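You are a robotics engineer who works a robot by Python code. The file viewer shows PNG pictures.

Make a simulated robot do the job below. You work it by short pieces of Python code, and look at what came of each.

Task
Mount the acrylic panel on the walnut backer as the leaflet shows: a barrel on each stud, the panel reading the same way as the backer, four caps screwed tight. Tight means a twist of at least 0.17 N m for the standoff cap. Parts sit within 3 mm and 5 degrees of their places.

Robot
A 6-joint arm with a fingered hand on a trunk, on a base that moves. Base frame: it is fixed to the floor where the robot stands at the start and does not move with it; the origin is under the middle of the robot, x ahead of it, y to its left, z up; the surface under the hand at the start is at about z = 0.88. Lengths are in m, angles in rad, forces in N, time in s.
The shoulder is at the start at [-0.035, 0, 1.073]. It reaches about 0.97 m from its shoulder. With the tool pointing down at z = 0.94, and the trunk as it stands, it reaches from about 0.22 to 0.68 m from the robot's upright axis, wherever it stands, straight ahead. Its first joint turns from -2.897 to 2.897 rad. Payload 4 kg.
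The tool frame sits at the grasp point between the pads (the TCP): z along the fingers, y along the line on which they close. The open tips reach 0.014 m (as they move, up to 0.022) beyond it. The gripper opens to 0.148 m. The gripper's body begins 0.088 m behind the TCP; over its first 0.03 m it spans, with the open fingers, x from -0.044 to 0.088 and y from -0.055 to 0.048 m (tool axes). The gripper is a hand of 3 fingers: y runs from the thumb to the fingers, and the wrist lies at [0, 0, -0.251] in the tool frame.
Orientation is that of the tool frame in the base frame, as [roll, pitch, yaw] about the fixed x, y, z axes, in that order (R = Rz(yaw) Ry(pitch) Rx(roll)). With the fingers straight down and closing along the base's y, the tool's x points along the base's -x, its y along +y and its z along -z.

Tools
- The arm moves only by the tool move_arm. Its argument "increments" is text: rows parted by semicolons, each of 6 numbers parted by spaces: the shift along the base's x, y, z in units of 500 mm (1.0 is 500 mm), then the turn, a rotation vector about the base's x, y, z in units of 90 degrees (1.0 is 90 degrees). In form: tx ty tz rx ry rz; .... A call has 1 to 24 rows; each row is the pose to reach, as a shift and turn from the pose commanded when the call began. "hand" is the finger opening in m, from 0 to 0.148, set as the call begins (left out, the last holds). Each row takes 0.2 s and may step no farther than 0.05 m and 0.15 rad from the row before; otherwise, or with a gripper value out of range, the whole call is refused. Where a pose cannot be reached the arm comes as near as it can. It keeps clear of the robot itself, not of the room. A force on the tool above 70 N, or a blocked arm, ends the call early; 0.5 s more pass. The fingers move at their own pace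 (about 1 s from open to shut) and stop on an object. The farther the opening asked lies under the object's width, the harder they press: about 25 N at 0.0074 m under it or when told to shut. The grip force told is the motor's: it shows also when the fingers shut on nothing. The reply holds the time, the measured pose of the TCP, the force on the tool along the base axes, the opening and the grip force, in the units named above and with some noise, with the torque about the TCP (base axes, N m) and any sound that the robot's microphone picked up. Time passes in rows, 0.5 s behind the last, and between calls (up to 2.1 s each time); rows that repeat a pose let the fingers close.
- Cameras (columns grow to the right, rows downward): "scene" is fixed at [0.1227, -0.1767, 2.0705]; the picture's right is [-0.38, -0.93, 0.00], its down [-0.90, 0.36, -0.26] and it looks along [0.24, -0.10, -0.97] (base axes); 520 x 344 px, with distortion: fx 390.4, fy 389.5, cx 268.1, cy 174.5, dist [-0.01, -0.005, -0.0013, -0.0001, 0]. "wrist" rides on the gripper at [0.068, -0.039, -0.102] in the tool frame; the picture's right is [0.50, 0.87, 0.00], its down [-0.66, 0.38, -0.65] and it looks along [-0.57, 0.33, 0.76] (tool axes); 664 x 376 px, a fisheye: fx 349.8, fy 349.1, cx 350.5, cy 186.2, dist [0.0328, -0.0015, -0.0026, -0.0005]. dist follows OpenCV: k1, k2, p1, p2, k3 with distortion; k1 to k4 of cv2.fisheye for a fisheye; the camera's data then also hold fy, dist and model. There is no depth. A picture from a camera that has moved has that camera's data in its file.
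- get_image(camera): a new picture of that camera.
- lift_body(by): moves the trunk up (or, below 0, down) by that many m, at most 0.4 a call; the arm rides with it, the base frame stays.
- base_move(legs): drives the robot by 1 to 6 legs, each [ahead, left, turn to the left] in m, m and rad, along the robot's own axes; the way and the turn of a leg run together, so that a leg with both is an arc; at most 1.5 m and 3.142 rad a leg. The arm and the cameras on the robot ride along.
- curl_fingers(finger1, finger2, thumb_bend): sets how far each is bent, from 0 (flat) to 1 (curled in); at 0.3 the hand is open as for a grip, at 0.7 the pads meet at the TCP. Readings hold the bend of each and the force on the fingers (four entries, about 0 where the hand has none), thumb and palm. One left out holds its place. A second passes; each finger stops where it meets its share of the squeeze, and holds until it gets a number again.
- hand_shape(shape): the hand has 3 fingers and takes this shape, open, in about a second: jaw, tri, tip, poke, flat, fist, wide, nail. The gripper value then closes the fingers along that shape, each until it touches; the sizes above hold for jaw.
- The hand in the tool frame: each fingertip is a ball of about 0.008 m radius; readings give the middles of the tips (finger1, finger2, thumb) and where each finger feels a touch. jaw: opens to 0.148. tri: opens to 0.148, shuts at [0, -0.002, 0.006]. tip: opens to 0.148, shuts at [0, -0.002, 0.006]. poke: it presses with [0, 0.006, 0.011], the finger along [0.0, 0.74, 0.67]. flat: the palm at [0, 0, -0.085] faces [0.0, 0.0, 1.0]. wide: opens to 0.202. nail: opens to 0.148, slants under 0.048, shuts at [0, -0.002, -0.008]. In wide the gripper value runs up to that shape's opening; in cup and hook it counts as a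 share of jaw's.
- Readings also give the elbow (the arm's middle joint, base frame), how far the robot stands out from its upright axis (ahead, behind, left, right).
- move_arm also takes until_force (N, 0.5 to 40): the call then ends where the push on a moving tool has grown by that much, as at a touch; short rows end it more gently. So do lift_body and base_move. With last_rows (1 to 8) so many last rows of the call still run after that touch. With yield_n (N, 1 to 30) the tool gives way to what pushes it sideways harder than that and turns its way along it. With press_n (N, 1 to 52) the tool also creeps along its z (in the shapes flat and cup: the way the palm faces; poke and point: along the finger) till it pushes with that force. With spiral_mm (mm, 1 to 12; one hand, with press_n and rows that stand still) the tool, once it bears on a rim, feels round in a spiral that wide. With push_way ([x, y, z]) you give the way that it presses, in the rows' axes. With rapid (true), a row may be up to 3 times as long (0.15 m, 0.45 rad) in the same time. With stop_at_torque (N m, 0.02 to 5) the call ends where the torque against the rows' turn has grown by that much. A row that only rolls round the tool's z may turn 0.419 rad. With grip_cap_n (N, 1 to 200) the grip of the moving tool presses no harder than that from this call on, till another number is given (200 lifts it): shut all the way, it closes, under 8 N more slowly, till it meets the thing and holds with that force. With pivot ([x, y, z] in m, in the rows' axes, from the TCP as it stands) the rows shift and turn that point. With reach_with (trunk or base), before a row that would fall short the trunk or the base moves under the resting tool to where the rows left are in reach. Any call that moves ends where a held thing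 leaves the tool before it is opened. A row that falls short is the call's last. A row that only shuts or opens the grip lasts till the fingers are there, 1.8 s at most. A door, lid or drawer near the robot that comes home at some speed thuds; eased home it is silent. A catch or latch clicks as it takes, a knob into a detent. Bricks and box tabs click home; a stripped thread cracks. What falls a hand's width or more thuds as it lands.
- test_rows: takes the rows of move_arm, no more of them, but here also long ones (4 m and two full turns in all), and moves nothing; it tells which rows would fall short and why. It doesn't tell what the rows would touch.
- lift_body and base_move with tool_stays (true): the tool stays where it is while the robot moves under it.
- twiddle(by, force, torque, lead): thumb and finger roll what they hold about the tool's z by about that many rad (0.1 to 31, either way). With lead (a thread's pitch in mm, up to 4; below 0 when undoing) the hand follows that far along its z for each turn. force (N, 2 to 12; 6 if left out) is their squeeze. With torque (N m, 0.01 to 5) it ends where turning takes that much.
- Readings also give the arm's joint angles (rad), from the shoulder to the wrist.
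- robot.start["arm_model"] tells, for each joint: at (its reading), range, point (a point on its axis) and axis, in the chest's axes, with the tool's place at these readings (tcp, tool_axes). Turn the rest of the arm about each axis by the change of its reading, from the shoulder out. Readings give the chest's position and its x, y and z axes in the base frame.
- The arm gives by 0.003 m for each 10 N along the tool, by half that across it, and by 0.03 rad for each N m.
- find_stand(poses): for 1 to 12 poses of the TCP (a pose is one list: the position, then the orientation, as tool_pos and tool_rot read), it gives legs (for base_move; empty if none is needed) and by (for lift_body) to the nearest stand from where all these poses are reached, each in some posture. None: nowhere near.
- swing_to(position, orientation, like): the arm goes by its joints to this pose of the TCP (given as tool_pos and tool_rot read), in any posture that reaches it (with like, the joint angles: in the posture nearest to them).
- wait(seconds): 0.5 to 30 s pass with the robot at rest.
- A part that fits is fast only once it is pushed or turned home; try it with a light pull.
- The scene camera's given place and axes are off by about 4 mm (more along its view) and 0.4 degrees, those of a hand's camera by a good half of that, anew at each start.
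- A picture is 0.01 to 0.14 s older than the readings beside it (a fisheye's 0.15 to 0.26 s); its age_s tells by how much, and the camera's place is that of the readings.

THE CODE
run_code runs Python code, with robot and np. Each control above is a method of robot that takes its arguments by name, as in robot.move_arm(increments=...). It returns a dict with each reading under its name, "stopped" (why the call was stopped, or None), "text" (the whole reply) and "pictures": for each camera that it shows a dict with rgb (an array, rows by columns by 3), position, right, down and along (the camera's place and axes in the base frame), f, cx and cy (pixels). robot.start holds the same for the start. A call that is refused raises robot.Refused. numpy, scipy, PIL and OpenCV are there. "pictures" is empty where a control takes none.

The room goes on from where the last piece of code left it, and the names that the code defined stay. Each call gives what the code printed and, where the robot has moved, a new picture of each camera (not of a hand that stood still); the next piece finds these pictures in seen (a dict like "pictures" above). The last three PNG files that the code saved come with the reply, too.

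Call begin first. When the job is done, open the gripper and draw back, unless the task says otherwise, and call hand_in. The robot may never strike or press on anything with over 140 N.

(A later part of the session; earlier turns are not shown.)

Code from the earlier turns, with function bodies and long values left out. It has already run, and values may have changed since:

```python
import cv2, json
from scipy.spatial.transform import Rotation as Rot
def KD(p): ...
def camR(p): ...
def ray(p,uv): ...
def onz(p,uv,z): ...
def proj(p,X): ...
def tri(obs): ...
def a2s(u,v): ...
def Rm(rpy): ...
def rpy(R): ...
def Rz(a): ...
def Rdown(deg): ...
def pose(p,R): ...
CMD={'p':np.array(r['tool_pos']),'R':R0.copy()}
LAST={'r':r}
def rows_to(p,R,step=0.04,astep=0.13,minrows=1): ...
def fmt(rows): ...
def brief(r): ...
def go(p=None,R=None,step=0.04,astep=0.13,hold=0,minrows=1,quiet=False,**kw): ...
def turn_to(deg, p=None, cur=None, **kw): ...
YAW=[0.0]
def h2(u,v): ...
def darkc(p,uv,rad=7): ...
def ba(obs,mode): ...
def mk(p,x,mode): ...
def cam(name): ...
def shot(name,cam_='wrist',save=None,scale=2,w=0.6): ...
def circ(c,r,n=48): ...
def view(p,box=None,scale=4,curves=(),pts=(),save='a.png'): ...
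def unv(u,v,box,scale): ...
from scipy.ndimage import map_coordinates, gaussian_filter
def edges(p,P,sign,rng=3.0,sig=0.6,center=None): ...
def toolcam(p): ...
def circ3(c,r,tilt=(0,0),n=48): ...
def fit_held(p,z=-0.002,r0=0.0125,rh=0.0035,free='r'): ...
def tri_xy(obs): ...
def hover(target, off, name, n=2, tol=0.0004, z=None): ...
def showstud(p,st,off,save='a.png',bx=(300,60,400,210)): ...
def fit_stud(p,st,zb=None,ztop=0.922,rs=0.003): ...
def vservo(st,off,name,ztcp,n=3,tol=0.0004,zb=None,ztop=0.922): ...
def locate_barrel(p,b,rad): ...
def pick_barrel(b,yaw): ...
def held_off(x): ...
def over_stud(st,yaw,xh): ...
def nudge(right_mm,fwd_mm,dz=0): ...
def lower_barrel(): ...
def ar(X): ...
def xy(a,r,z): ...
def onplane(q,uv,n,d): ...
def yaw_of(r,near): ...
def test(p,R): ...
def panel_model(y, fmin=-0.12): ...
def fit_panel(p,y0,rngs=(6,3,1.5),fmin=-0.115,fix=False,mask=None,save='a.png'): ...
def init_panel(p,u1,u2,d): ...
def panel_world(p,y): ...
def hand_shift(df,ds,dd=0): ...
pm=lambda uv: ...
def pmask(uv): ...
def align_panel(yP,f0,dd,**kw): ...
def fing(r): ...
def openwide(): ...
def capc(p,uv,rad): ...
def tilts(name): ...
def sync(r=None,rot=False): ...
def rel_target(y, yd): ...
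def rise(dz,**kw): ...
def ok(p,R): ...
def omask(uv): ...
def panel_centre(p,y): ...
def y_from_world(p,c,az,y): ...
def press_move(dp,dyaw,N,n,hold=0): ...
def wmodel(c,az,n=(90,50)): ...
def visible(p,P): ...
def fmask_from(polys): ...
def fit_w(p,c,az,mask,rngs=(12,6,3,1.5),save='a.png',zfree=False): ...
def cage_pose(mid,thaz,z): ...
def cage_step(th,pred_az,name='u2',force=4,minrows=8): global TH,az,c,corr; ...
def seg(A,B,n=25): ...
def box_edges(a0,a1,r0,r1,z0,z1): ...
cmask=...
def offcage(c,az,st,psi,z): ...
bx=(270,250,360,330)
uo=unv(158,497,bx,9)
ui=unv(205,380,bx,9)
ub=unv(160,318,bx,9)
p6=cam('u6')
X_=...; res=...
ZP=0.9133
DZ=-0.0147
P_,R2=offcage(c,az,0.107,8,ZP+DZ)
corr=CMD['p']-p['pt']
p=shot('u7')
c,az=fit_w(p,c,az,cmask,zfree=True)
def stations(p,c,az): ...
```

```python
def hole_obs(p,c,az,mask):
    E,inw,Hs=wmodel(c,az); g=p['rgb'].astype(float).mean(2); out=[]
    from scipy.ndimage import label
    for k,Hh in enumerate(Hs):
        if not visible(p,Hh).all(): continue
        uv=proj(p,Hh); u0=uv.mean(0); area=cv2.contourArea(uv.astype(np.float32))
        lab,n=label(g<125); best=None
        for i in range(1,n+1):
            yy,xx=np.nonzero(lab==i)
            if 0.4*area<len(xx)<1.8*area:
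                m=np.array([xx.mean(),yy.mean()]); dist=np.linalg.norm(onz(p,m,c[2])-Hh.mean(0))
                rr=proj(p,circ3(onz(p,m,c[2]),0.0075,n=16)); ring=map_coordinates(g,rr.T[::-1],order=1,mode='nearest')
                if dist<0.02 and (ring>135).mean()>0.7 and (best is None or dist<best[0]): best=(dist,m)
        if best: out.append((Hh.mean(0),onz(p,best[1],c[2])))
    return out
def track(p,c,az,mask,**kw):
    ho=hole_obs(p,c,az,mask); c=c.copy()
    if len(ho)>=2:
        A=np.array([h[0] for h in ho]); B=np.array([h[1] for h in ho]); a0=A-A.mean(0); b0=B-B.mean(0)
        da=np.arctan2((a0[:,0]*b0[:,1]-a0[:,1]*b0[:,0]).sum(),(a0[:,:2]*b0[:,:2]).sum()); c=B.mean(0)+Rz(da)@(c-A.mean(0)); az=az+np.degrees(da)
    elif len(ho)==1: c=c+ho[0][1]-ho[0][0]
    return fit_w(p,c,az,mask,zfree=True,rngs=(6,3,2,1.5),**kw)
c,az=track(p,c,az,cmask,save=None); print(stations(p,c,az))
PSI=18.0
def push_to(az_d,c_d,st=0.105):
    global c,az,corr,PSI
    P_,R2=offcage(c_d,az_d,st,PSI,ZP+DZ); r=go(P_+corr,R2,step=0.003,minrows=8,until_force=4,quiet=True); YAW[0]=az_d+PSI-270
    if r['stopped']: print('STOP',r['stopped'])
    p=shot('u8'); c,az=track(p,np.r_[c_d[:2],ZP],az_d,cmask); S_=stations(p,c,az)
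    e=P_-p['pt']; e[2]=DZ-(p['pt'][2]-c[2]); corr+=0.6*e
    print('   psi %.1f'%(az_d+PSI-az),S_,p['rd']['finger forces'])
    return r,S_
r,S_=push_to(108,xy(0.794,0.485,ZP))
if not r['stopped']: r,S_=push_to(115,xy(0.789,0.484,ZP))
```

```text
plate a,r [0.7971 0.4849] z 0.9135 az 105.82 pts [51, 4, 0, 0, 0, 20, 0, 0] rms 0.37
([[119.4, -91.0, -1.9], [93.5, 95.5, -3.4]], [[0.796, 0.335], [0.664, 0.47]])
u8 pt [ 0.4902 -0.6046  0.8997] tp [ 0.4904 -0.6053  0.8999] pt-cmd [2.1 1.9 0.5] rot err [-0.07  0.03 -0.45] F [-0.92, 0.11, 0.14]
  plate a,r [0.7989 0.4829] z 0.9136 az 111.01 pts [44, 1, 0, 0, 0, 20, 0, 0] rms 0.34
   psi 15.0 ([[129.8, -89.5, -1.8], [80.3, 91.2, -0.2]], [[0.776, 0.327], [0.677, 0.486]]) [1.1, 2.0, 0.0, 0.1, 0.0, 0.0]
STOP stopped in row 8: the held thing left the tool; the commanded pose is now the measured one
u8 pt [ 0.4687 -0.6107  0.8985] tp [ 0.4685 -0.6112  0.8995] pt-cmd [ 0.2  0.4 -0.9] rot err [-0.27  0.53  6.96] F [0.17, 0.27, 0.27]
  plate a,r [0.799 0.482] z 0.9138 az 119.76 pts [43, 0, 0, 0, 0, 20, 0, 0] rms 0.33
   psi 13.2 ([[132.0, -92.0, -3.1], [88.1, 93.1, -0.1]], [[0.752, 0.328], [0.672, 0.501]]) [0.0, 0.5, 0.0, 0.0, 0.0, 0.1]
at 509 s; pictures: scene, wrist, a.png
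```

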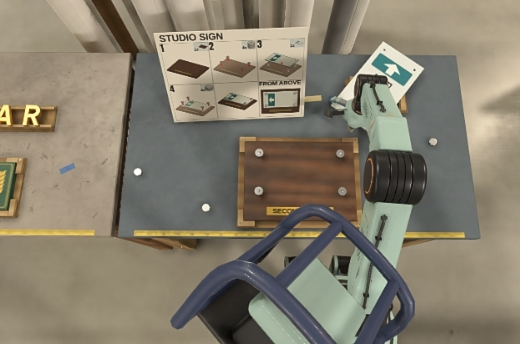

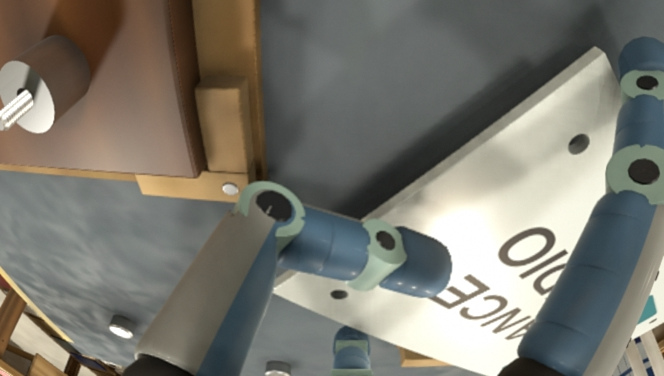

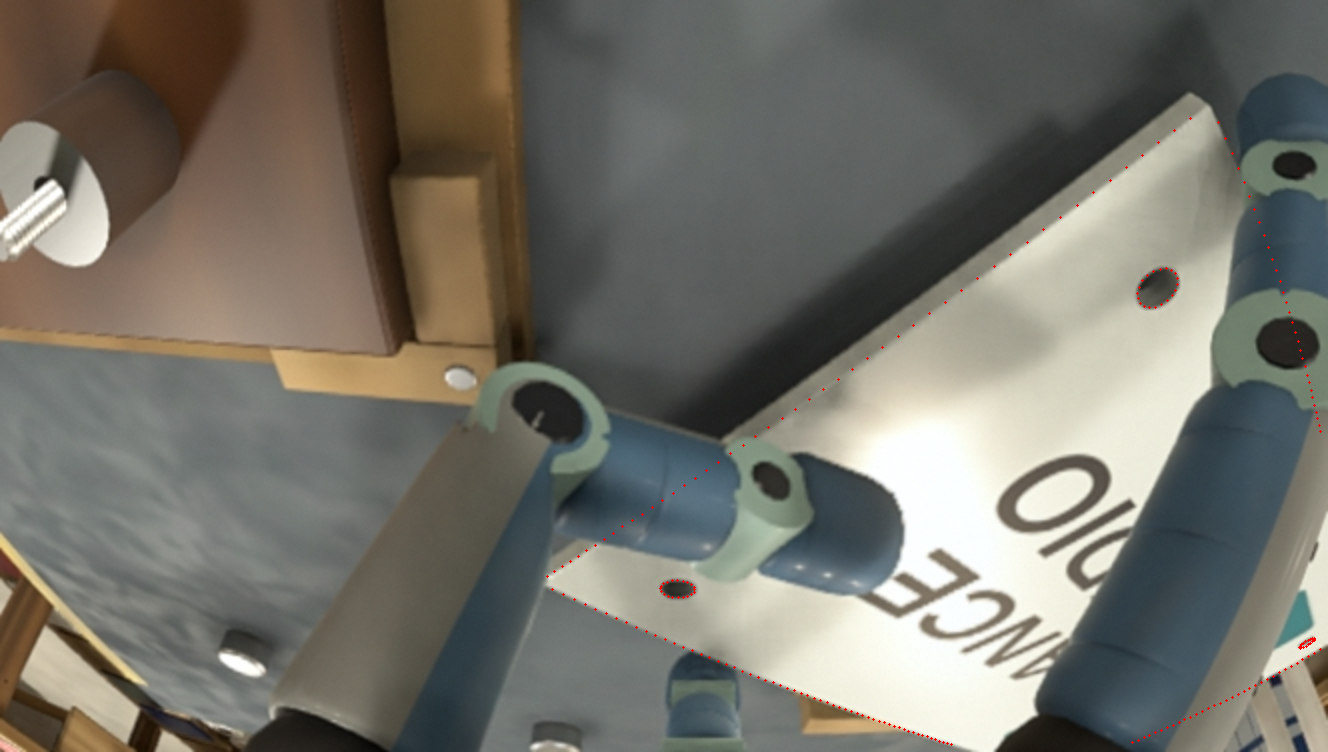

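```python
def go(p=None,R=None,step=0.04,astep=0.13,hold=0,minrows=1,quiet=False,**kw):
    p=CMD['p'].copy() if p is None else np.array(p,float); R=CMD['R'].copy() if R is None else R
    while True:
        rows=rows_to(p,R,step,astep,minrows)
        if len(rows)+hold>24:
            rr=rows[:min(24,len(rows)-1)]; last=False
        else: rr=rows+[rows[-1]]*hold; last=True
        r=robot.move_arm(increments=fmt(rr),**kw); LAST['r']=r
        if r['stopped']:
            sync(r,'measured' in r['stopped'] or np.linalg.norm(rr[-1][1])>0.01); break
        if 'out of reach' in r['text']:
            print(r['text']); sync(r,True); raise RuntimeError('fell short')
        CMD['p']=CMD['p']+rr[-1][0]; CMD['R']=Rot.from_rotvec(rr[-1][1]).as_matrix()@CMD['R']
        if np.linalg.norm(np.array(r['tool_pos'])-CMD['p'])>0.010 and not kw.get('press_n'):
            print('!! off by',np.array(r['tool_pos'])-CMD['p']); print(r['text']); raise RuntimeError('off')
        if last: break
    if not quiet: brief(r)
    return r
sync(LAST['r'],True); corr=np.zeros(3); PSI=15.0
for az_d in (128,138,146,153,160,167,177):
    r,S_=push_to(az_d,xy(0.798,0.482,ZP),st=0.115)
    if (r['stopped'] and 'force' in r['stopped']) or abs(ar(c)[1]-0.482)>0.005 or abs(az-az_d)>5 or S_[0][0][0]>146 or abs(c[2]-ZP)>0.002: print('check'); break
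```

```text
u8 pt [ 0.4435 -0.6224  0.8982] tp [ 0.4442 -0.6233  0.8983] pt-cmd [-2.3  0.7 -0.4] rot err [-0.35 -0.36 -0.14] F [0.24, -0.45, 2.32]
  plate a,r [0.7935 0.4774] z 0.9140 az 128.40 pts [44, 0, 0, 0, 0, 20, 0, 0] rms 0.31
   psi 14.6 ([[135.6, -90.6, -1.8], [87.2, 91.7, -3.0]], [[0.72, 0.332], [0.672, 0.514]]) [2.4, 2.8, 0.1, 0.0, 0.0, 0.1]
u8 pt [ 0.4263 -0.6446  0.8976] tp [ 0.4265 -0.6449  0.8985] pt-cmd [-1.3  0.4 -1.6] rot err [-0.09 -0.39 -0.09] F [0.16, 0.6, 0.81]
  plate a,r [0.7956 0.4785] z 0.9138 az 139.06 pts [42, 0, 0, 0, 3, 20, 0, 0] rms 0.33
   psi 13.9 ([[136.5, -91.6, -3.1], [87.0, 92.0, -1.5]], [[0.696, 0.348], [0.683, 0.537]]) [1.3, 1.1, 0.0, 0.0, 0.0, 0.0]
STOP stopped in row 6: the held thing left the tool; the commanded pose is now the measured one
u8 pt [ 0.4205 -0.6543  0.899 ] tp [ 0.4208 -0.6545  0.8995] pt-cmd [-0.3 -0.  -0.5] rot err [0.04 0.03 0.12] F [-0.19, -0.27, 0.13]
  plate a,r [0.7943 0.48  ] z 0.9134 az 143.04 pts [43, 1, 0, 0, 2, 13, 0, 0] rms 0.24
   psi 18.0 ([[130.7, -93.4, -1.9], [83.6, 94.1, 2.4]], [[0.692, 0.356], [0.689, 0.549]]) [0.0, 0.0, 0.0, 0.0, 0.0, 0.0]
u8 pt [ 0.4008 -0.6894  0.8983] tp [ 0.4016 -0.6897  0.8984] pt-cmd [-0.8 -0.6 -1.7] rot err [0.1  0.15 0.08] F [0.03, 0.5, 0.9]
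  plate a,r [0.7903 0.49  ] z 0.9125 az 151.73 pts [40, 0, 0, 0, 0, 20, 0, 0] rms 0.27
   psi 16.3 ([[130.4, -94.5, 3.5], [79.0, 94.6, 1.1]], [[0.671, 0.382], [0.701, 0.575]]) [0.0, 0.0, 0.0, 0.0, 0.1, 0.0]
check
at 522 s; pictures: scene, wrist, a.png
```

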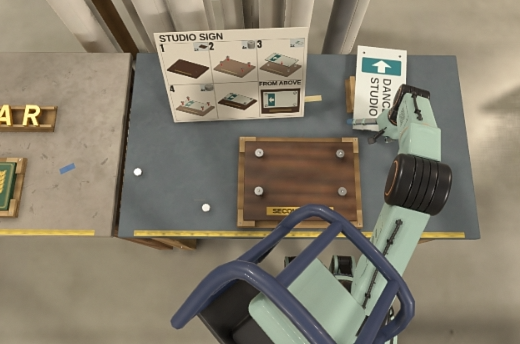

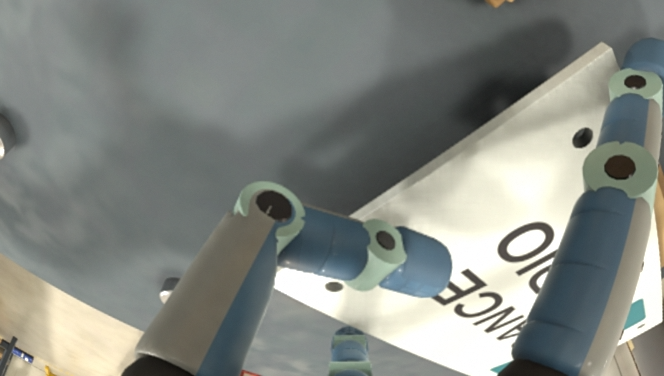

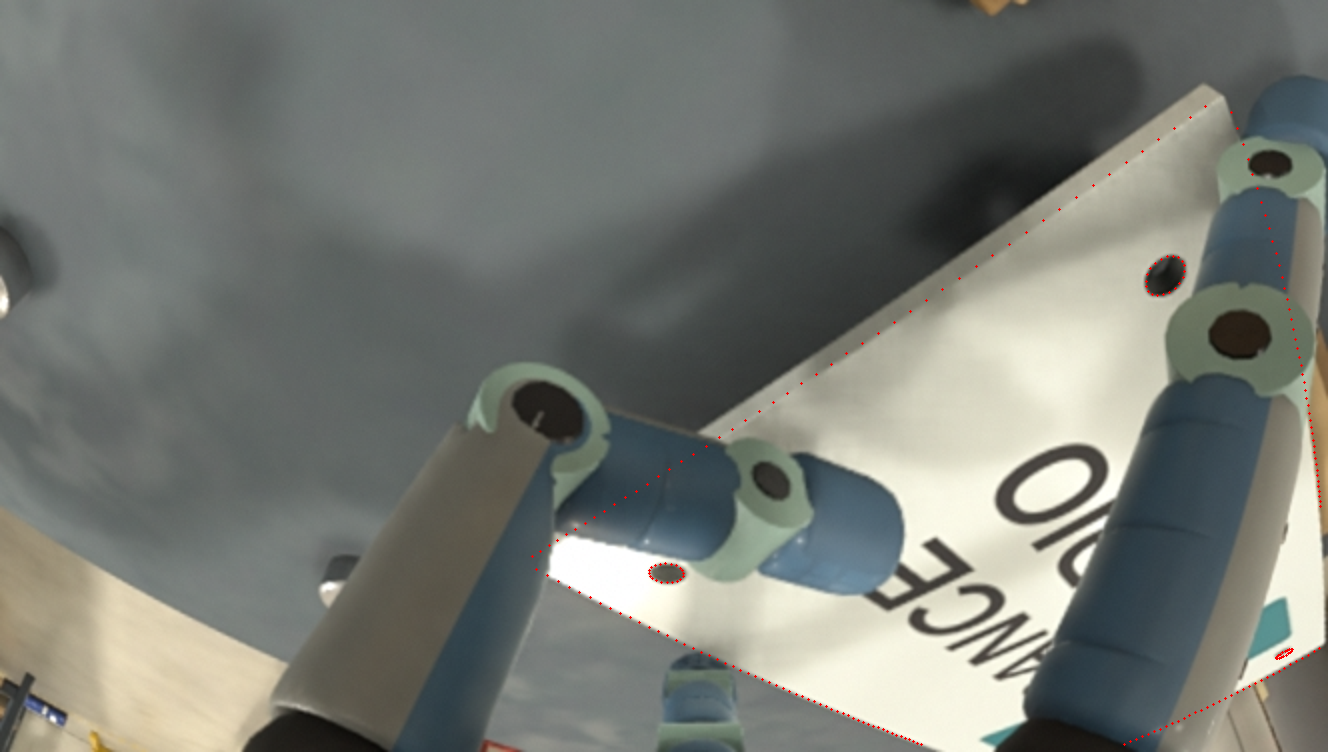

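```python
fing(LAST['r'])
rise(0.06,quiet=True)
robot.hand_shape(shape='wide'); go(hand=0.202,hold=8,quiet=True); go(hand=0.198,hold=4,quiet=True)
p=shot('u9',w=1.5); sync(LAST['r'],True); fing(p['rd'])
wmask2=fmask_from([[(0,30),(95,30),(95,110),(110,190),(205,360),(205,376),(0,376)],[(664,28),(600,28),(598,180),(505,360),(500,376),(664,376)],[(325,308),(378,308),(378,376),(325,376)]])
c,az=track(p,np.r_[c[:2],ZP],az,wmask2,save=None)
rest=box_edges(0.717,0.837,0.554,0.569,0.9075,0.9075)+box_edges(0.717,0.837,0.395,0.410,0.9075,0.9075)
view(p,None,2,rest+[P[visible(p,P)] for P in wmodel(c,az)[0] if visible(p,P).sum()>1]);
```

```text
bend [0.0, 0.0, 0.99] ff [0.0, 0.0, 0.0, 0.0, 0.1, 0.0] F [0.03, 0.5, 0.9] tips [[0.0984, 0.0592, -0.0156], [-0.0976, 0.0553, -0.0134], [-0.0006, 0.029, -0.0356]] touch None None
u9 pt [ 0.402  -0.6868  0.9598] tp [ 0.4026 -0.6871  0.9607] pt-cmd [ 0.4  2.  -0.2] rot err [-0.01  0.25 -0.02] F [-0.24, 0.03, 0.04]
 bend [0.07, 0.06, 0.01] ff [0.1, 0.0, 0.1, 0.1, 0.0, 0.0] F [-0.24, 0.03, 0.04] tips [[0.0932, 0.0544, -0.01], [-0.0939, 0.0535, -0.0117], [0.0, -0.1069, -0.0122]] touch None None
  plate a,r [0.7897 0.489 ] z 0.9141 az 151.63 pts [90, 30, 0, 7, 20, 20, 20, 0] rms 0.19
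at 529 s; pictures: scene, wrist, a.png
```

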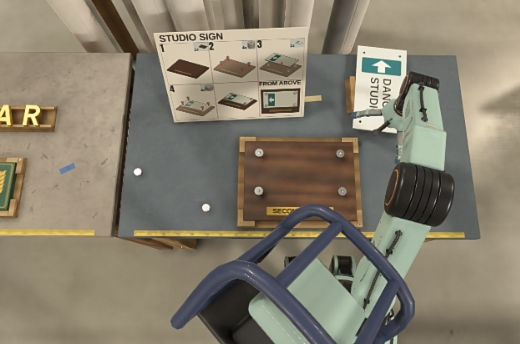

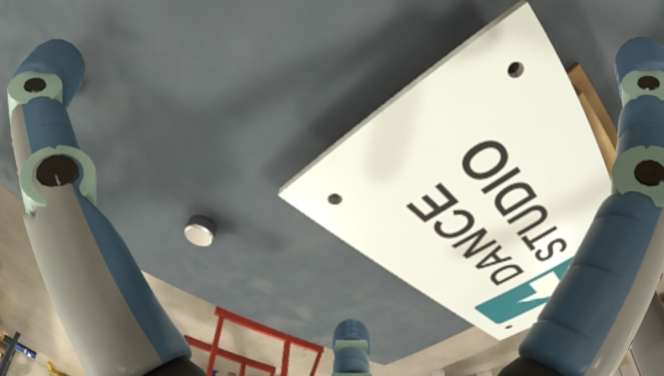

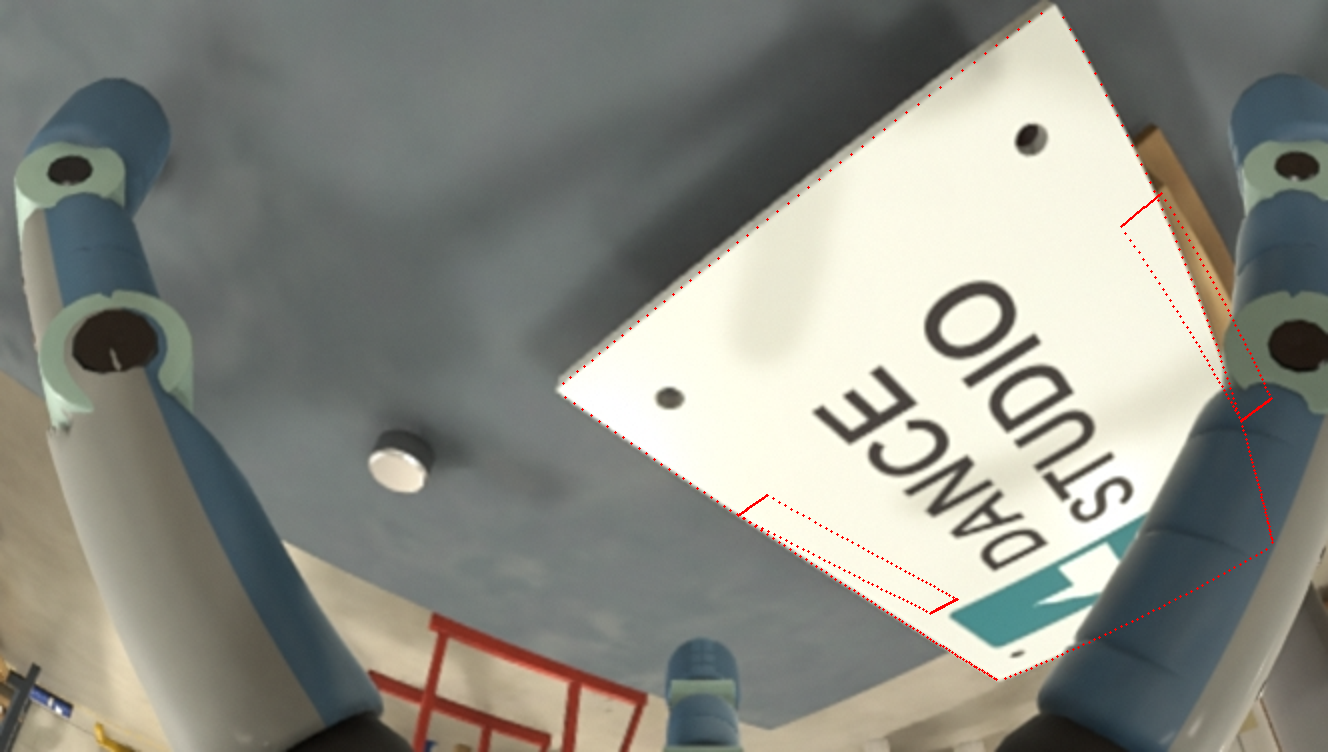

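```python
cmask=wmask2; c[2]=ZP
P_,R2=offcage(c,az,0.113,9,0.925); go(P_,R2,step=0.02,quiet=True)
p=shot('u7'); c,az=track(p,c,az,cmask,save=None); c[2]=ZP
P_,R2=offcage(c,az,0.113,9,ZP+DZ-0.001); corr=(CMD['p']-p['pt'])*0.7
r=go(P_+corr,R2,step=0.003,until_force=3)
p=shot('u7'); c,az=track(p,c,az,cmask); print(stations(p,c,az),p['rd']['finger forces'])
DZ=-0.0157; PSI=17.0
if not r['stopped']:
    for az_d,rr in ((152,0.486),(153,0.482)):
        r,S_=push_to(az_d,xy(0.790,rr,ZP),st=0.113)
```

```text
u7 pt [ 0.3981 -0.6791  0.9222] tp [ 0.3986 -0.6793  0.9224] pt-cmd [-1.1 -1.2 -2.8] rot err [-0.08 -0.09  0.3 ] F [0.06, 0.03, 0.05]
  plate a,r [0.791  0.4891] z 0.9131 az 151.62 pts [70, 10, 0, 0, 20, 20, 0, 0] rms 0.23
t532 pos [0.3996, -0.6798, 0.8987] yaw -109.0 z [ 0.002 -0.003 -1.   ] F [0.5, 0.1, 0.3] T [-0.01, -0.03, 0.01] gap 0.1983 gf 0.1 q7 -0.36 stop: None []
u7 pt [ 0.3992 -0.6794  0.8984] tp [ 0.3995 -0.6798  0.8988] pt-cmd [-1.8 -2.  -1.2] rot err [-0.12 -0.04  0.33] F [-0.11, -0.04, 0.11]
  plate a,r [0.7904 0.4887] z 0.9137 az 151.73 pts [50, 1, 0, 0, 20, 20, 0, 0] rms 0.28
([[126.8, -90.8, -3.2], [97.8, 94.0, -1.2]], [[0.674, 0.385], [0.683, 0.571]]) [0.2, 0.0, 0.0, 0.0, 0.0, 0.0]
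u8 pt [ 0.3978 -0.6852  0.8985] tp [ 0.3977 -0.6859  0.8986] pt-cmd [-1.1 -2.8 -1.1] rot err [ 0.03 -0.48 -0.31] F [-0.31, -0.84, 0.68]
  plate a,r [0.7921 0.4836] z 0.9137 az 153.74 pts [43, 0, 0, 0, 20, 20, 0, 0] rms 0.26
   psi 15.3 ([[137.9, -89.0, -1.6], [88.8, 91.6, -1.9]], [[0.661, 0.385], [0.697, 0.568]]) [1.2, 1.8, 0.0, 0.1, 0.1, 0.0]
u8 pt [ 0.3982 -0.6826  0.8988] tp [ 0.3978 -0.6829  0.9   ] pt-cmd [-1.3 -2.3 -0.6] rot err [ 0.04 -0.44 -0.32] F [-0.89, -0.51, 1.84]
  plate a,r [0.7923 0.4795] z 0.9141 az 153.90 pts [42, 0, 0, 0, 20, 20, 0, 0] rms 0.27
   psi 16.1 ([[141.6, -87.5, -2.3], [89.0, 92.1, -1.3]], [[0.657, 0.382], [0.697, 0.565]]) [3.1, 2.7, 0.0, 0.0, 0.1, 0.1]
at 538 s; pictures: scene, wrist, a.png
```

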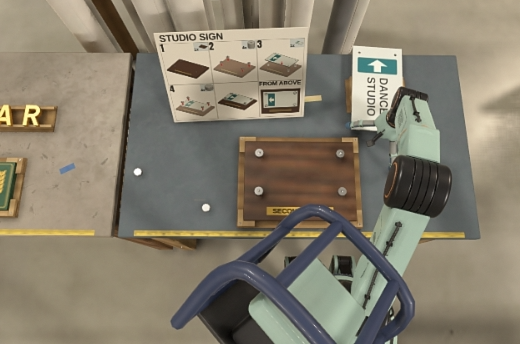

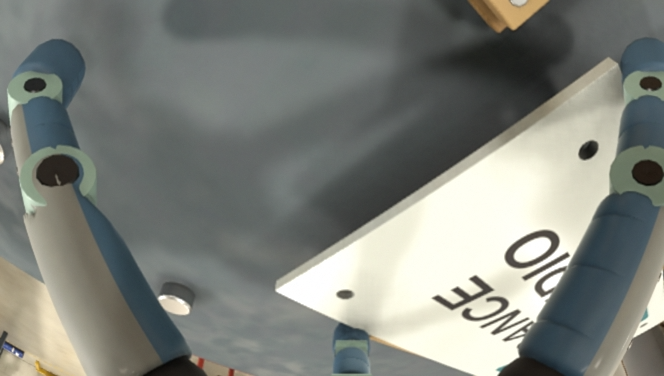

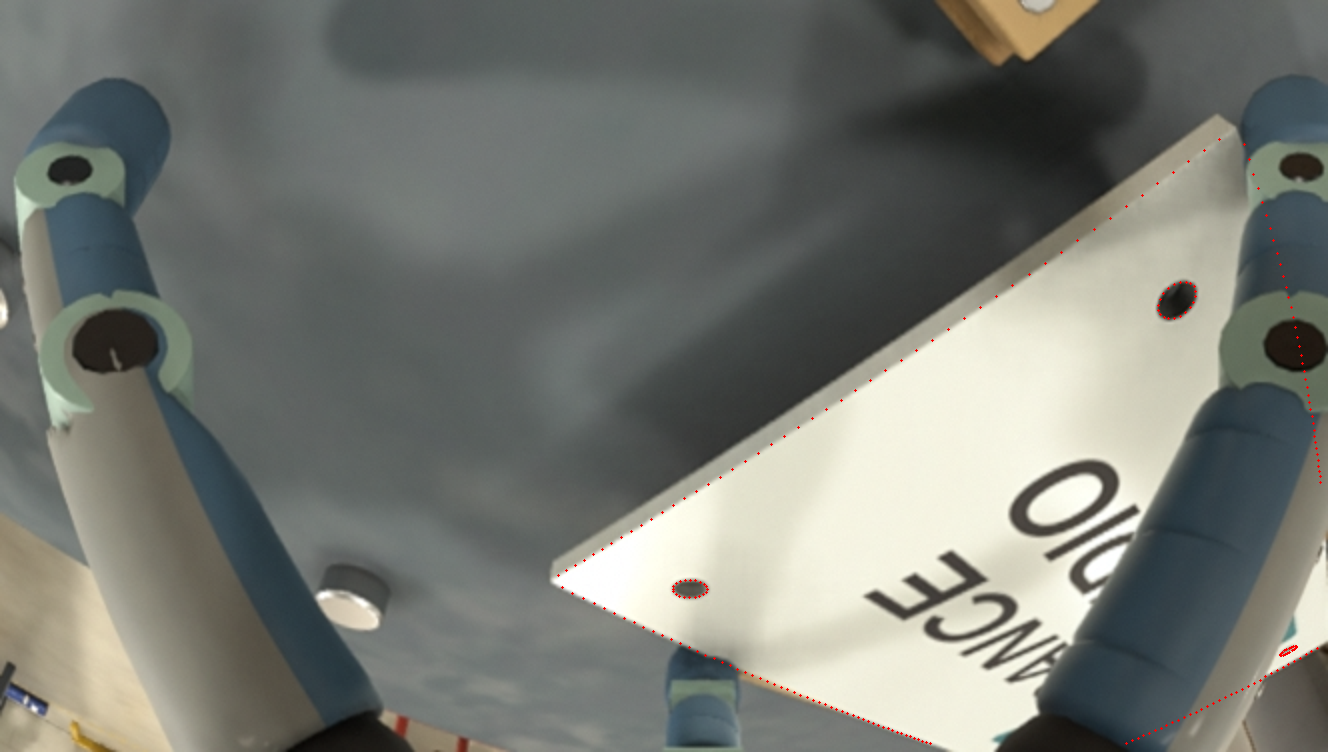

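```python
PSI=16.0; cd=np.array([0.791,0.482])
for az_d in (157,161,166,172,180,190):
    r,S_=push_to(az_d,xy(*cd,ZP),st=0.111)
    cd[0]=ar(c)[0]-0.001
    PSI=0.6*PSI+0.4*(az_d+PSI-az) if not r['stopped'] else PSI
    if (r['stopped'] and 'force' in r['stopped']) or abs(ar(c)[1]-0.482)>0.0055 or abs(az-az_d)>5 or S_[0][0][0]>146 or abs(c[2]-ZP)>0.002: print('check'); break
```

```text
u8 pt [ 0.3975 -0.6926  0.8994] tp [ 0.3972 -0.6931  0.9001] pt-cmd [-1.2 -1.5  0.3] rot err [-0.01 -0.36  0.1 ] F [0.57, -0.39, 2.4]
  plate a,r [0.7946 0.4774] z 0.9151 az 158.35 pts [43, 0, 0, 0, 20, 20, 0, 0] rms 0.30
   psi 14.7 ([[138.1, -88.6, -2.7], [91.1, 91.7, -2.4]], [[0.656, 0.39], [0.704, 0.57]]) [2.6, 2.6, 0.0, 0.1, 0.1, 0.0]
u8 pt [ 0.3969 -0.7059  0.8979] tp [ 0.3962 -0.7059  0.8983] pt-cmd [-1.2 -2.9 -1.2] rot err [ 0.35 -0.41 -0.02] F [0.07, 0.93, 2.3]
  plate a,r [0.7978 0.4789] z 0.9135 az 162.54 pts [43, 0, 0, 0, 20, 20, 0, 0] rms 0.28
   psi 13.9 ([[137.9, -87.8, -3.2], [90.8, 93.5, -1.2]], [[0.653, 0.402], [0.715, 0.579]]) [3.0, 1.3, 0.0, 0.1, 0.1, 0.0]
u8 pt [ 0.3971 -0.7185  0.8984] tp [ 0.3972 -0.7186  0.8991] pt-cmd [-1.1 -1.6 -0.5] rot err [-0.13 -0.36  0.11] F [0.23, -0.18, 1.5]
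  plate a,r [0.7994 0.4776] z 0.9136 az 167.21 pts [45, 0, 0, 0, 20, 20, 0, 0] rms 0.30
   psi 13.6 ([[136.2, -91.1, -1.5], [91.9, 90.4, -2.8]], [[0.65, 0.409], [0.723, 0.582]]) [1.2, 2.2, 0.1, 0.0, 0.1, 0.0]
STOP stopped in row 8: the force on the tool changed by as much as was asked; the commanded pose now lies on the row's line, as far along as the tool got
u8 pt [ 0.3961 -0.7352  0.8978] tp [ 0.3962 -0.7352  0.8979] pt-cmd [-0.3  0.2 -0.3] rot err [0.14 0.03 0.03] F [-0.71, 0.07, 1.69]
  plate a,r [0.801  0.4802] z 0.9140 az 171.68 pts [43, 0, 0, 0, 20, 20, 0, 0] rms 0.26
   psi 14.7 ([[137.0, -89.5, -2.5], [90.1, 91.5, -2.6]], [[0.647, 0.426], [0.735, 0.59]]) [1.7, 1.9, 0.0, 0.0, 0.1, 0.1]
check
at 549 s; pictures: scene, wrist, a.png
```

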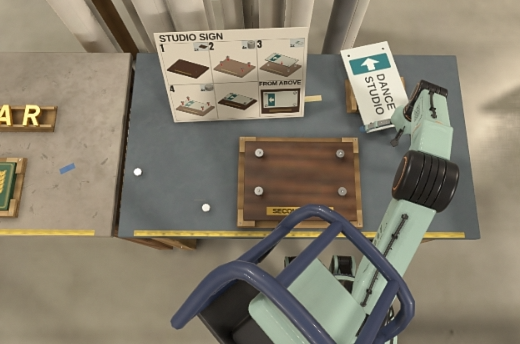

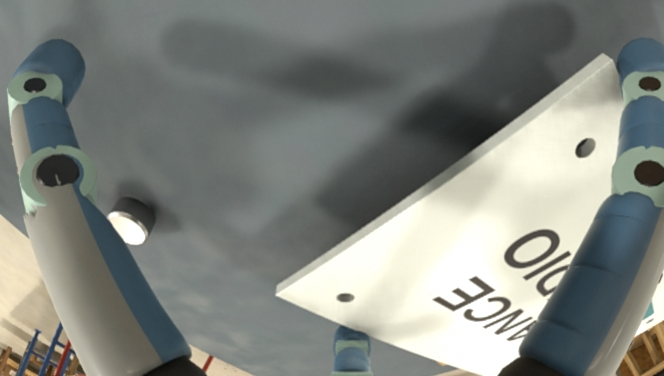

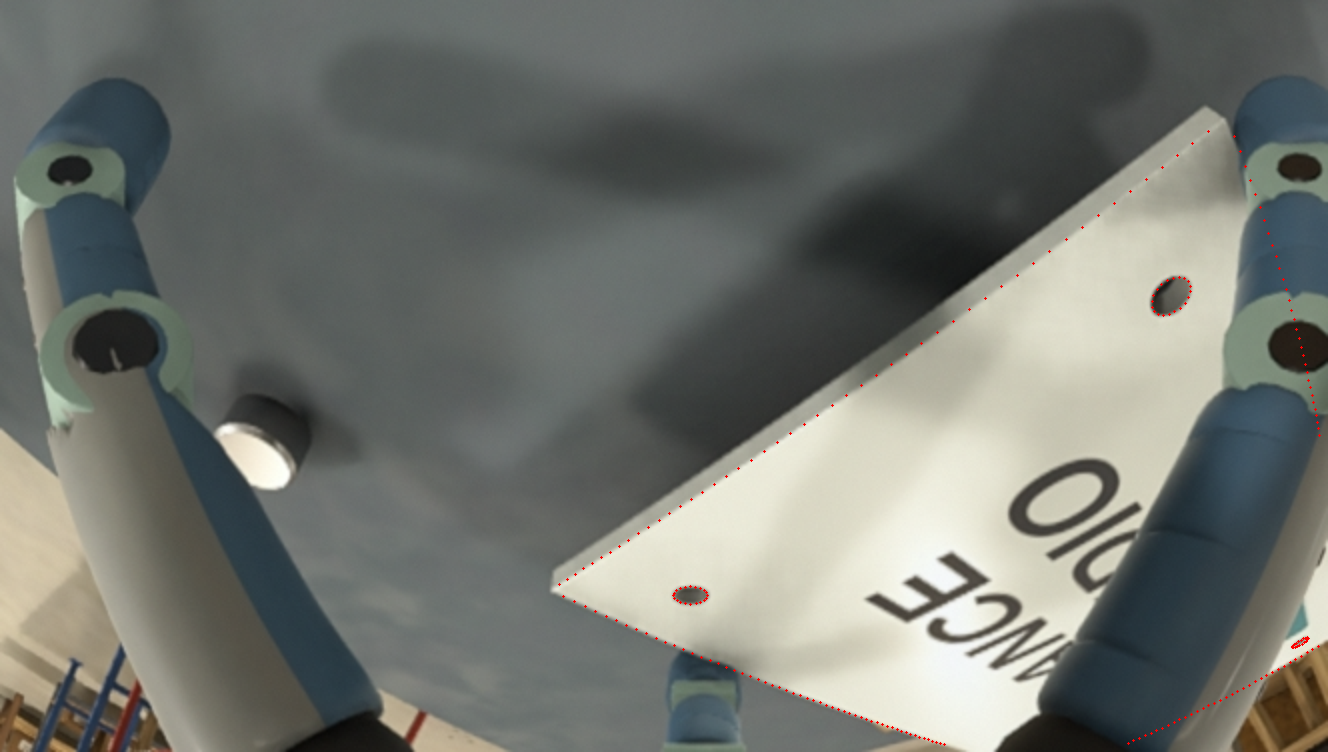

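```python
PSI=15.0; corr=np.zeros(3)
for az_d,cd in ((180,(0.800,0.481)),(190,(0.796,0.480)),(200,(0.790,0.479)),(212,(0.783,0.479))):
    for k in range(2):
        r,S_=push_to(az_d,xy(*cd,ZP),st=0.108)
        if not r['stopped']: break
    if (r['stopped'] and 'force' in r['stopped']) or abs(ar(c)[1]-0.482)>0.016 or abs(az-az_d)>5 or S_[0][0][0]>146 or abs(c[2]-ZP)>0.002: print('check'); break
```

```text
u8 pt [ 0.4031 -0.7581  0.8979] tp [ 0.4033 -0.7582  0.8983] pt-cmd [1.2 1.4 0.3] rot err [-0.24  0.11 -0.23] F [0.11, 0.66, 2.86]
  plate a,r [0.8054 0.4748] z 0.9139 az 180.79 pts [41, 0, 0, 0, 20, 20, 0, 0] rms 0.33
   psi 14.2 ([[136.5, -89.0, -4.6], [91.2, 91.3, -3.3]], [[0.645, 0.446], [0.757, 0.594]]) [3.6, 3.3, 0.0, 0.1, 0.0, 0.0]
u8 pt [ 0.4023 -0.7846  0.8978] tp [ 0.4032 -0.7844  0.8984] pt-cmd [-0.3  0.8  0. ] rot err [-0.32  0.04 -0.06] F [-0.02, 0.2, 2.52]
  plate a,r [0.7985 0.4747] z 0.9137 az 190.74 pts [42, 0, 0, 0, 20, 20, 0, 0] rms 0.38
   psi 14.3 ([[136.8, -88.2, -4.5], [90.4, 91.3, -3.4]], [[0.636, 0.475], [0.772, 0.6]]) [3.8, 3.3, 0.0, 0.0, 0.0, 0.0]
u8 pt [ 0.4086 -0.808   0.8979] tp [ 0.4092 -0.808   0.8984] pt-cmd [ 0.9  0.5 -0. ] rot err [-0.48  0.03 -0.21] F [1.01, -0.52, 2.21]
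  plate a,r [0.7948 0.472 ] z 0.9136 az 200.45 pts [42, 0, 0, 0, 20, 17, 0, 0] rms 0.31
   psi 14.5 ([[137.3, -90.3, -2.6], [92.1, 90.9, -3.4]], [[0.633, 0.498], [0.788, 0.601]]) [1.7, 3.0, 0.1, 0.0, 0.0, 0.0]
u8 pt [ 0.4179 -0.8324  0.8978] tp [ 0.4176 -0.8329  0.8982] pt-cmd [-0.   2.1 -0.1] rot err [-0.44  0.14 -0.06] F [1.06, -0.14, 1.71]
  plate a,r [0.7845 0.4696] z 0.9136 az 213.20 pts [40, 0, 0, 0, 20, 20, 0, 0] rms 0.31
   psi 13.8 ([[137.8, -89.7, -3.8], [94.3, 91.6, -3.6]], [[0.632, 0.532], [0.806, 0.599]]) [1.9, 2.9, 0.1, 0.1, 0.1, 0.0]
at 561 s; pictures: scene, wrist, a.png
```

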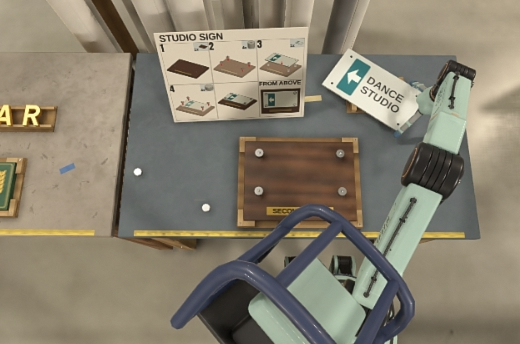

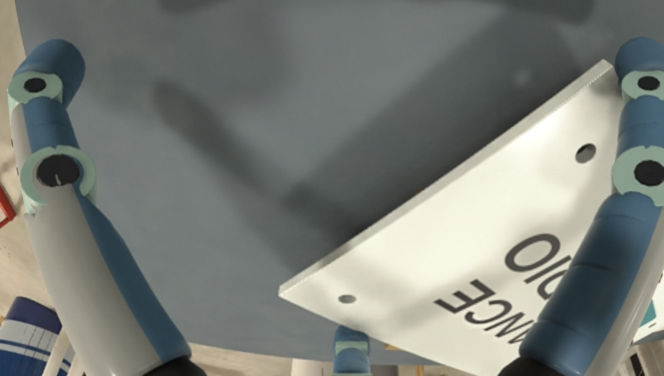

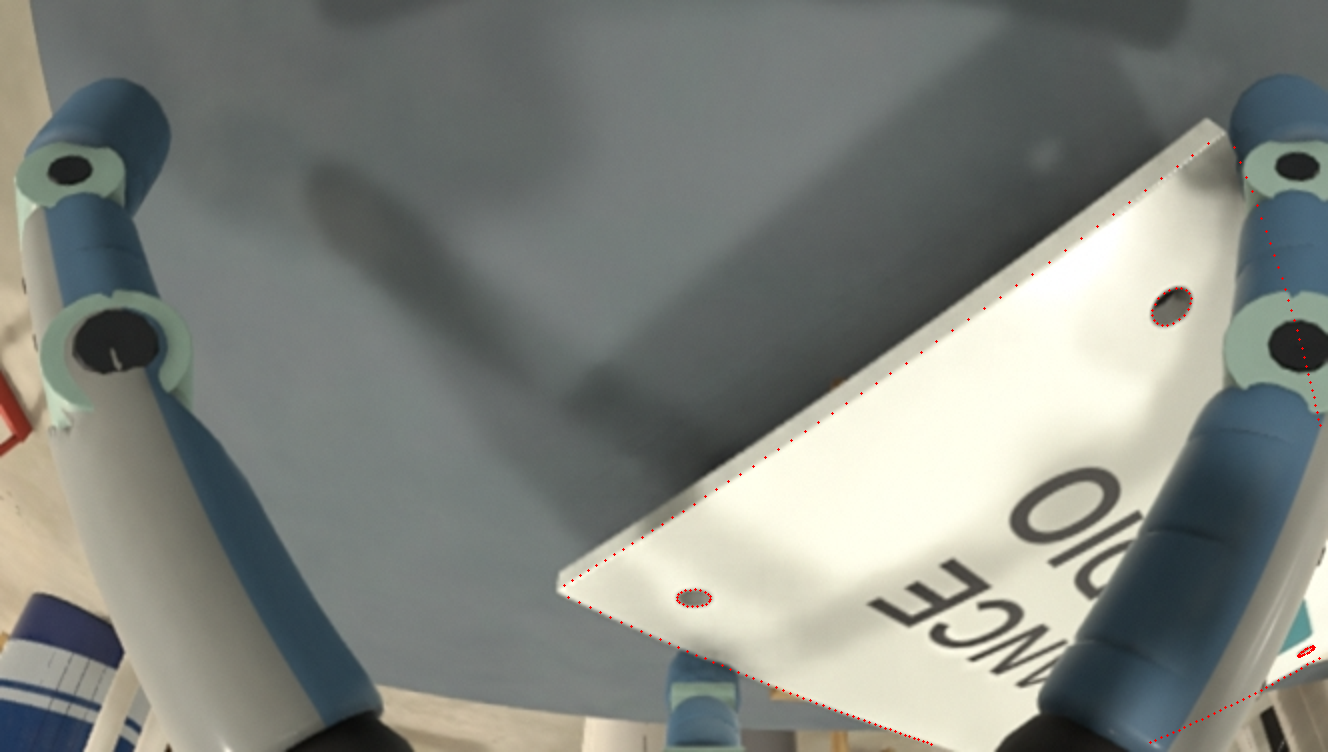

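```python
def uncage(st):
    P_,R2=offcage(c,az,st,7,CMD['p'][2]); P_[:2]+=corr[:2]; go(P_,R2,step=0.003,minrows=4,quiet=True); go(P_,R2,quiet=True); rise(0.035,quiet=True)
c[2]=ZP; uncage(0.116)
P_,R2=offcage(xy(0.765,0.472,ZP),248,0.025,15,0.90); print(ar(P_),ok(P_,R2))
P_,R2=offcage(c,az,0.025,8,0.93); assert ok(P_,R2); go(P_,R2,step=0.02,quiet=True)
p=shot('u7',w=1); sync(LAST['r'],True); c,az=track(p,c,az,cmask,save=None); c[2]=ZP
P_,R2=offcage(c,az,0.025,8,ZP+DZ); corr=(CMD['p']-p['pt'])*0.7
r=go(P_+corr,R2,step=0.003,until_force=3)
p=shot('u7'); c,az=track(p,c,az,cmask); print(stations(p,c,az),p['rd']['finger forces'])
PSI=14.5
if not r['stopped']:
  for az_d,cd in ((216,(0.783,0.470)),(226,(0.776,0.470)),(237,(0.769,0.470)),(247.7,(0.763,0.470))):
    for k in range(2):
        r,S_=push_to(az_d,xy(*cd,ZP),st=0.025)
        if not r['stopped']: break
    if (r['stopped'] and 'force' in r['stopped']) or abs(ar(c)[1]-0.482)>0.025 or abs(az-az_d)>5 or abs(c[2]-ZP)>0.002: print('check'); break
```

```text
[0.7788 0.5487] True
u7 pt [ 0.4894 -0.7779  0.9308] tp [ 0.4897 -0.7776  0.9306] pt-cmd [-0.8  0.3  0.8] rot err [-0.46  0.21 -0.09] F [-0.07, -0.11, 0.0]
  plate a,r [0.7839 0.4717] z 0.9143 az 211.52 pts [90, 18, 28, 0, 20, 0, 20, 0] rms 0.24
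t568 pos [0.4909, -0.7774, 0.8976] yaw -50.4 z [-0.001  0.003 -1.   ] F [0.6, -0.6, -0.3] T [-0.02, -0.03, -0.01] gap 0.1991 gf 0.2 q7 -1.4 stop: None []
u7 pt [ 0.491  -0.7772  0.8973] tp [ 0.4911 -0.7773  0.8977] pt-cmd [ 3.3  0.7 -0.1] rot err [ 0.13 -0.02  0.02] F [0.37, -0.33, 0.86]
  plate a,r [0.7841 0.4702] z 0.9140 az 211.09 pts [71, 6, 26, 0, 20, 0, 0, 0] rms 0.24
([[36.1, -90.1, -4.6], [9.4, 92.7, -5.5]], [[0.69, 0.445], [0.853, 0.533]]) [0.8, 1.2, 0.0, 0.0, 0.0, 0.1]
u8 pt [ 0.497  -0.7822  0.8962] tp [ 0.4979 -0.7829  0.8966] pt-cmd [ 1.1  2.6 -1.3] rot err [ 0.34  0.13 -0.23] F [0.42, 0.16, 1.82]
  plate a,r [0.7811 0.4679] z 0.9133 az 217.29 pts [58, 3, 22, 0, 20, 0, 18, 0] rms 0.31
   psi 13.2 ([[45.2, -89.6, -4.7], [1.6, 92.2, -5.0]], [[0.681, 0.461], [0.86, 0.516]]) [3.9, 3.4, 0.0, 0.0, 0.0, 0.0]
u8 pt [ 0.4993 -0.791   0.8978] tp [ 0.4996 -0.7913  0.8981] pt-cmd [ 0.2  1.5 -0.6] rot err [ 0.34  0.28 -0.11] F [0.53, -0.41, 0.76]
  plate a,r [0.7733 0.4711] z 0.9141 az 227.35 pts [61, 3, 23, 0, 20, 0, 19, 0] rms 0.36
   psi 13.2 ([[43.4, -89.7, -2.9], [1.7, 92.6, -4.4]], [[0.674, 0.48], [0.859, 0.505]]) [2.6, 2.9, 0.0, 0.1, 0.0, 0.0]
u8 pt [ 0.5073 -0.7953  0.897 ] tp [ 0.508  -0.795   0.8974] pt-cmd [ 1.4  1.7 -1.8] rot err [ 0.14  0.16 -0.14] F [1.19, -0.48, 1.49]
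  plate a,r [0.7683 0.4707] z 0.9130 az 237.29 pts [66, 2, 22, 0, 20, 0, 20, 0] rms 0.32
   psi 14.2 ([[45.8, -90.0, -2.3], [0.7, 91.7, -4.6]], [[0.671, 0.499], [0.858, 0.488]]) [1.1, 2.5, 0.0, 0.0, 0.0, 0.0]
u8 pt [ 0.5151 -0.7979  0.8977] tp [ 0.5153 -0.7977  0.898 ] pt-cmd [ 1.4  1.5 -1.3] rot err [ 0.05 -0.1   0.06] F [0.66, 0.34, 1.23]
  plate a,r [0.7611 0.4712] z 0.9128 az 247.92 pts [69, 3, 23, 1, 20, 0, 20, 0] rms 0.29
   psi 14.3 ([[46.6, -89.0, -1.8], [0.5, 92.0, -2.8]], [[0.672, 0.518], [0.853, 0.472]]) [3.5, 3.2, 0.0, 0.0, 0.0, 0.1]
at 580 s; pictures: scene, wrist, a.png
```

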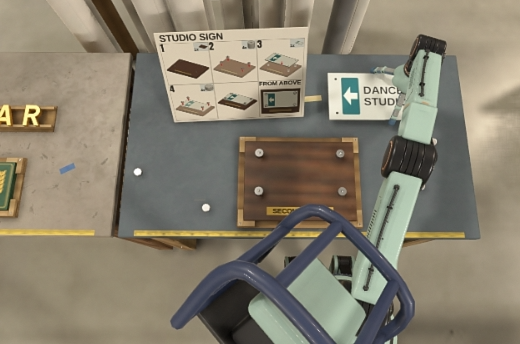

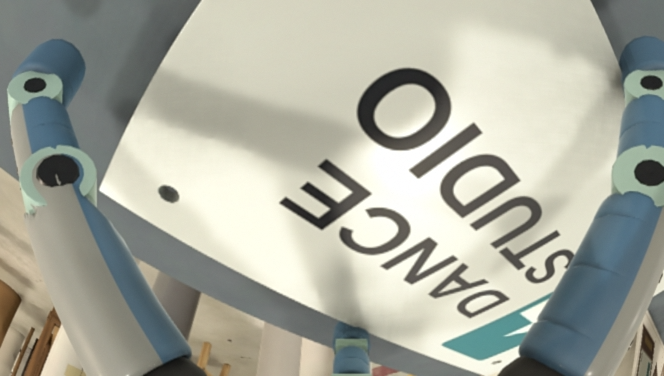

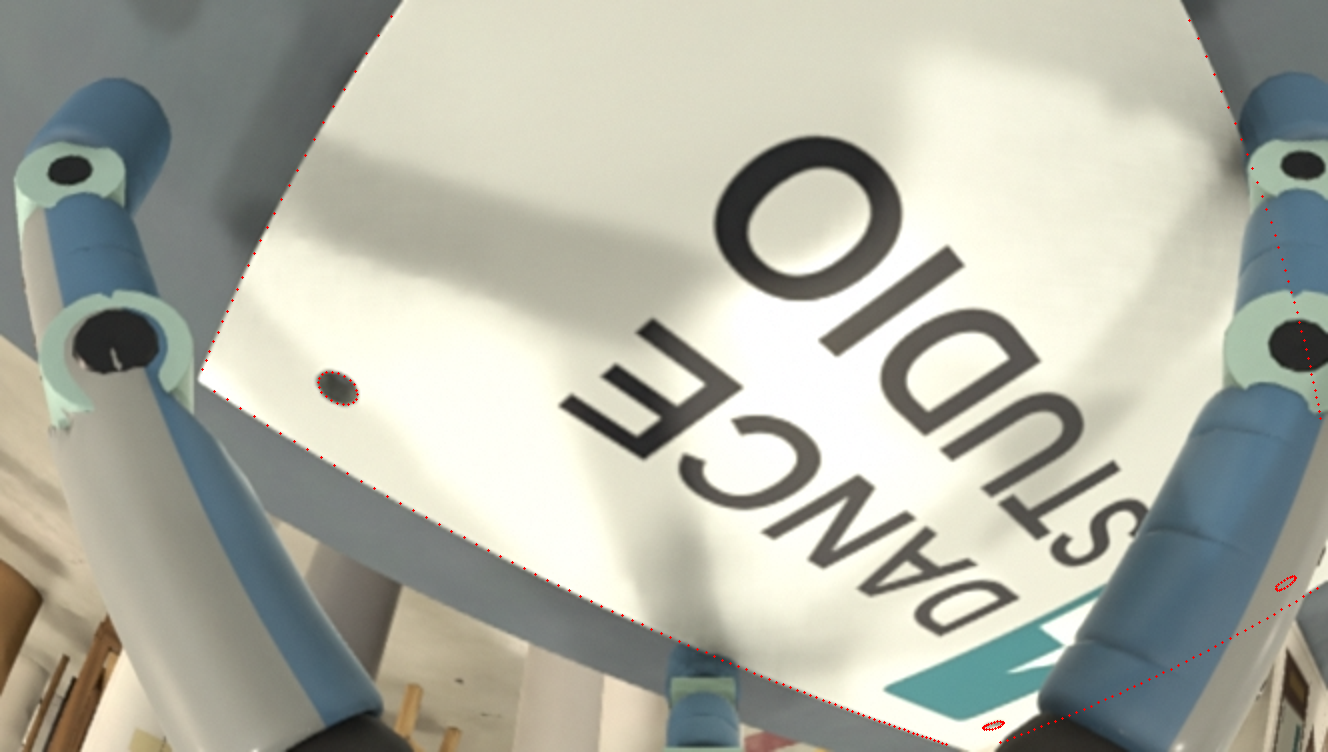

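```python
import inspect
c[2]=ZP; uncage(0.024); rise(0.05)
p=shot('u1',save='u1.png')
cc,aa=None,None
res=track(p,c,az,cmask)
print(res)
```

```text
t584 pos [0.5074, -0.7966, 0.9827] yaw -14.9 z [-0.004  0.002 -1.   ] F [0.0, 0.2, 0.4] T [0.0, 0.02, -0.01] gap 0.1977 gf 0.1 q7 -2.012 stop: None []
u1 pt [ 0.5067 -0.7966  0.9824] tp [ 0.5075 -0.7966  0.9824] pt-cmd [ 1.7  0.9 -1.6] rot err [0.11 0.2  0.21] F [0.14, 0.08, -0.01]
  plate a,r [0.7607 0.4741] z 0.9130 az 247.46 pts [90, 33, 24, 27, 20, 0, 20, 0] rms 0.21
(array([ 0.5278, -0.7245,  0.913 ]), np.float64(247.46341852577535))
at 585 s; pictures: scene, wrist, u1.png, a.png
```

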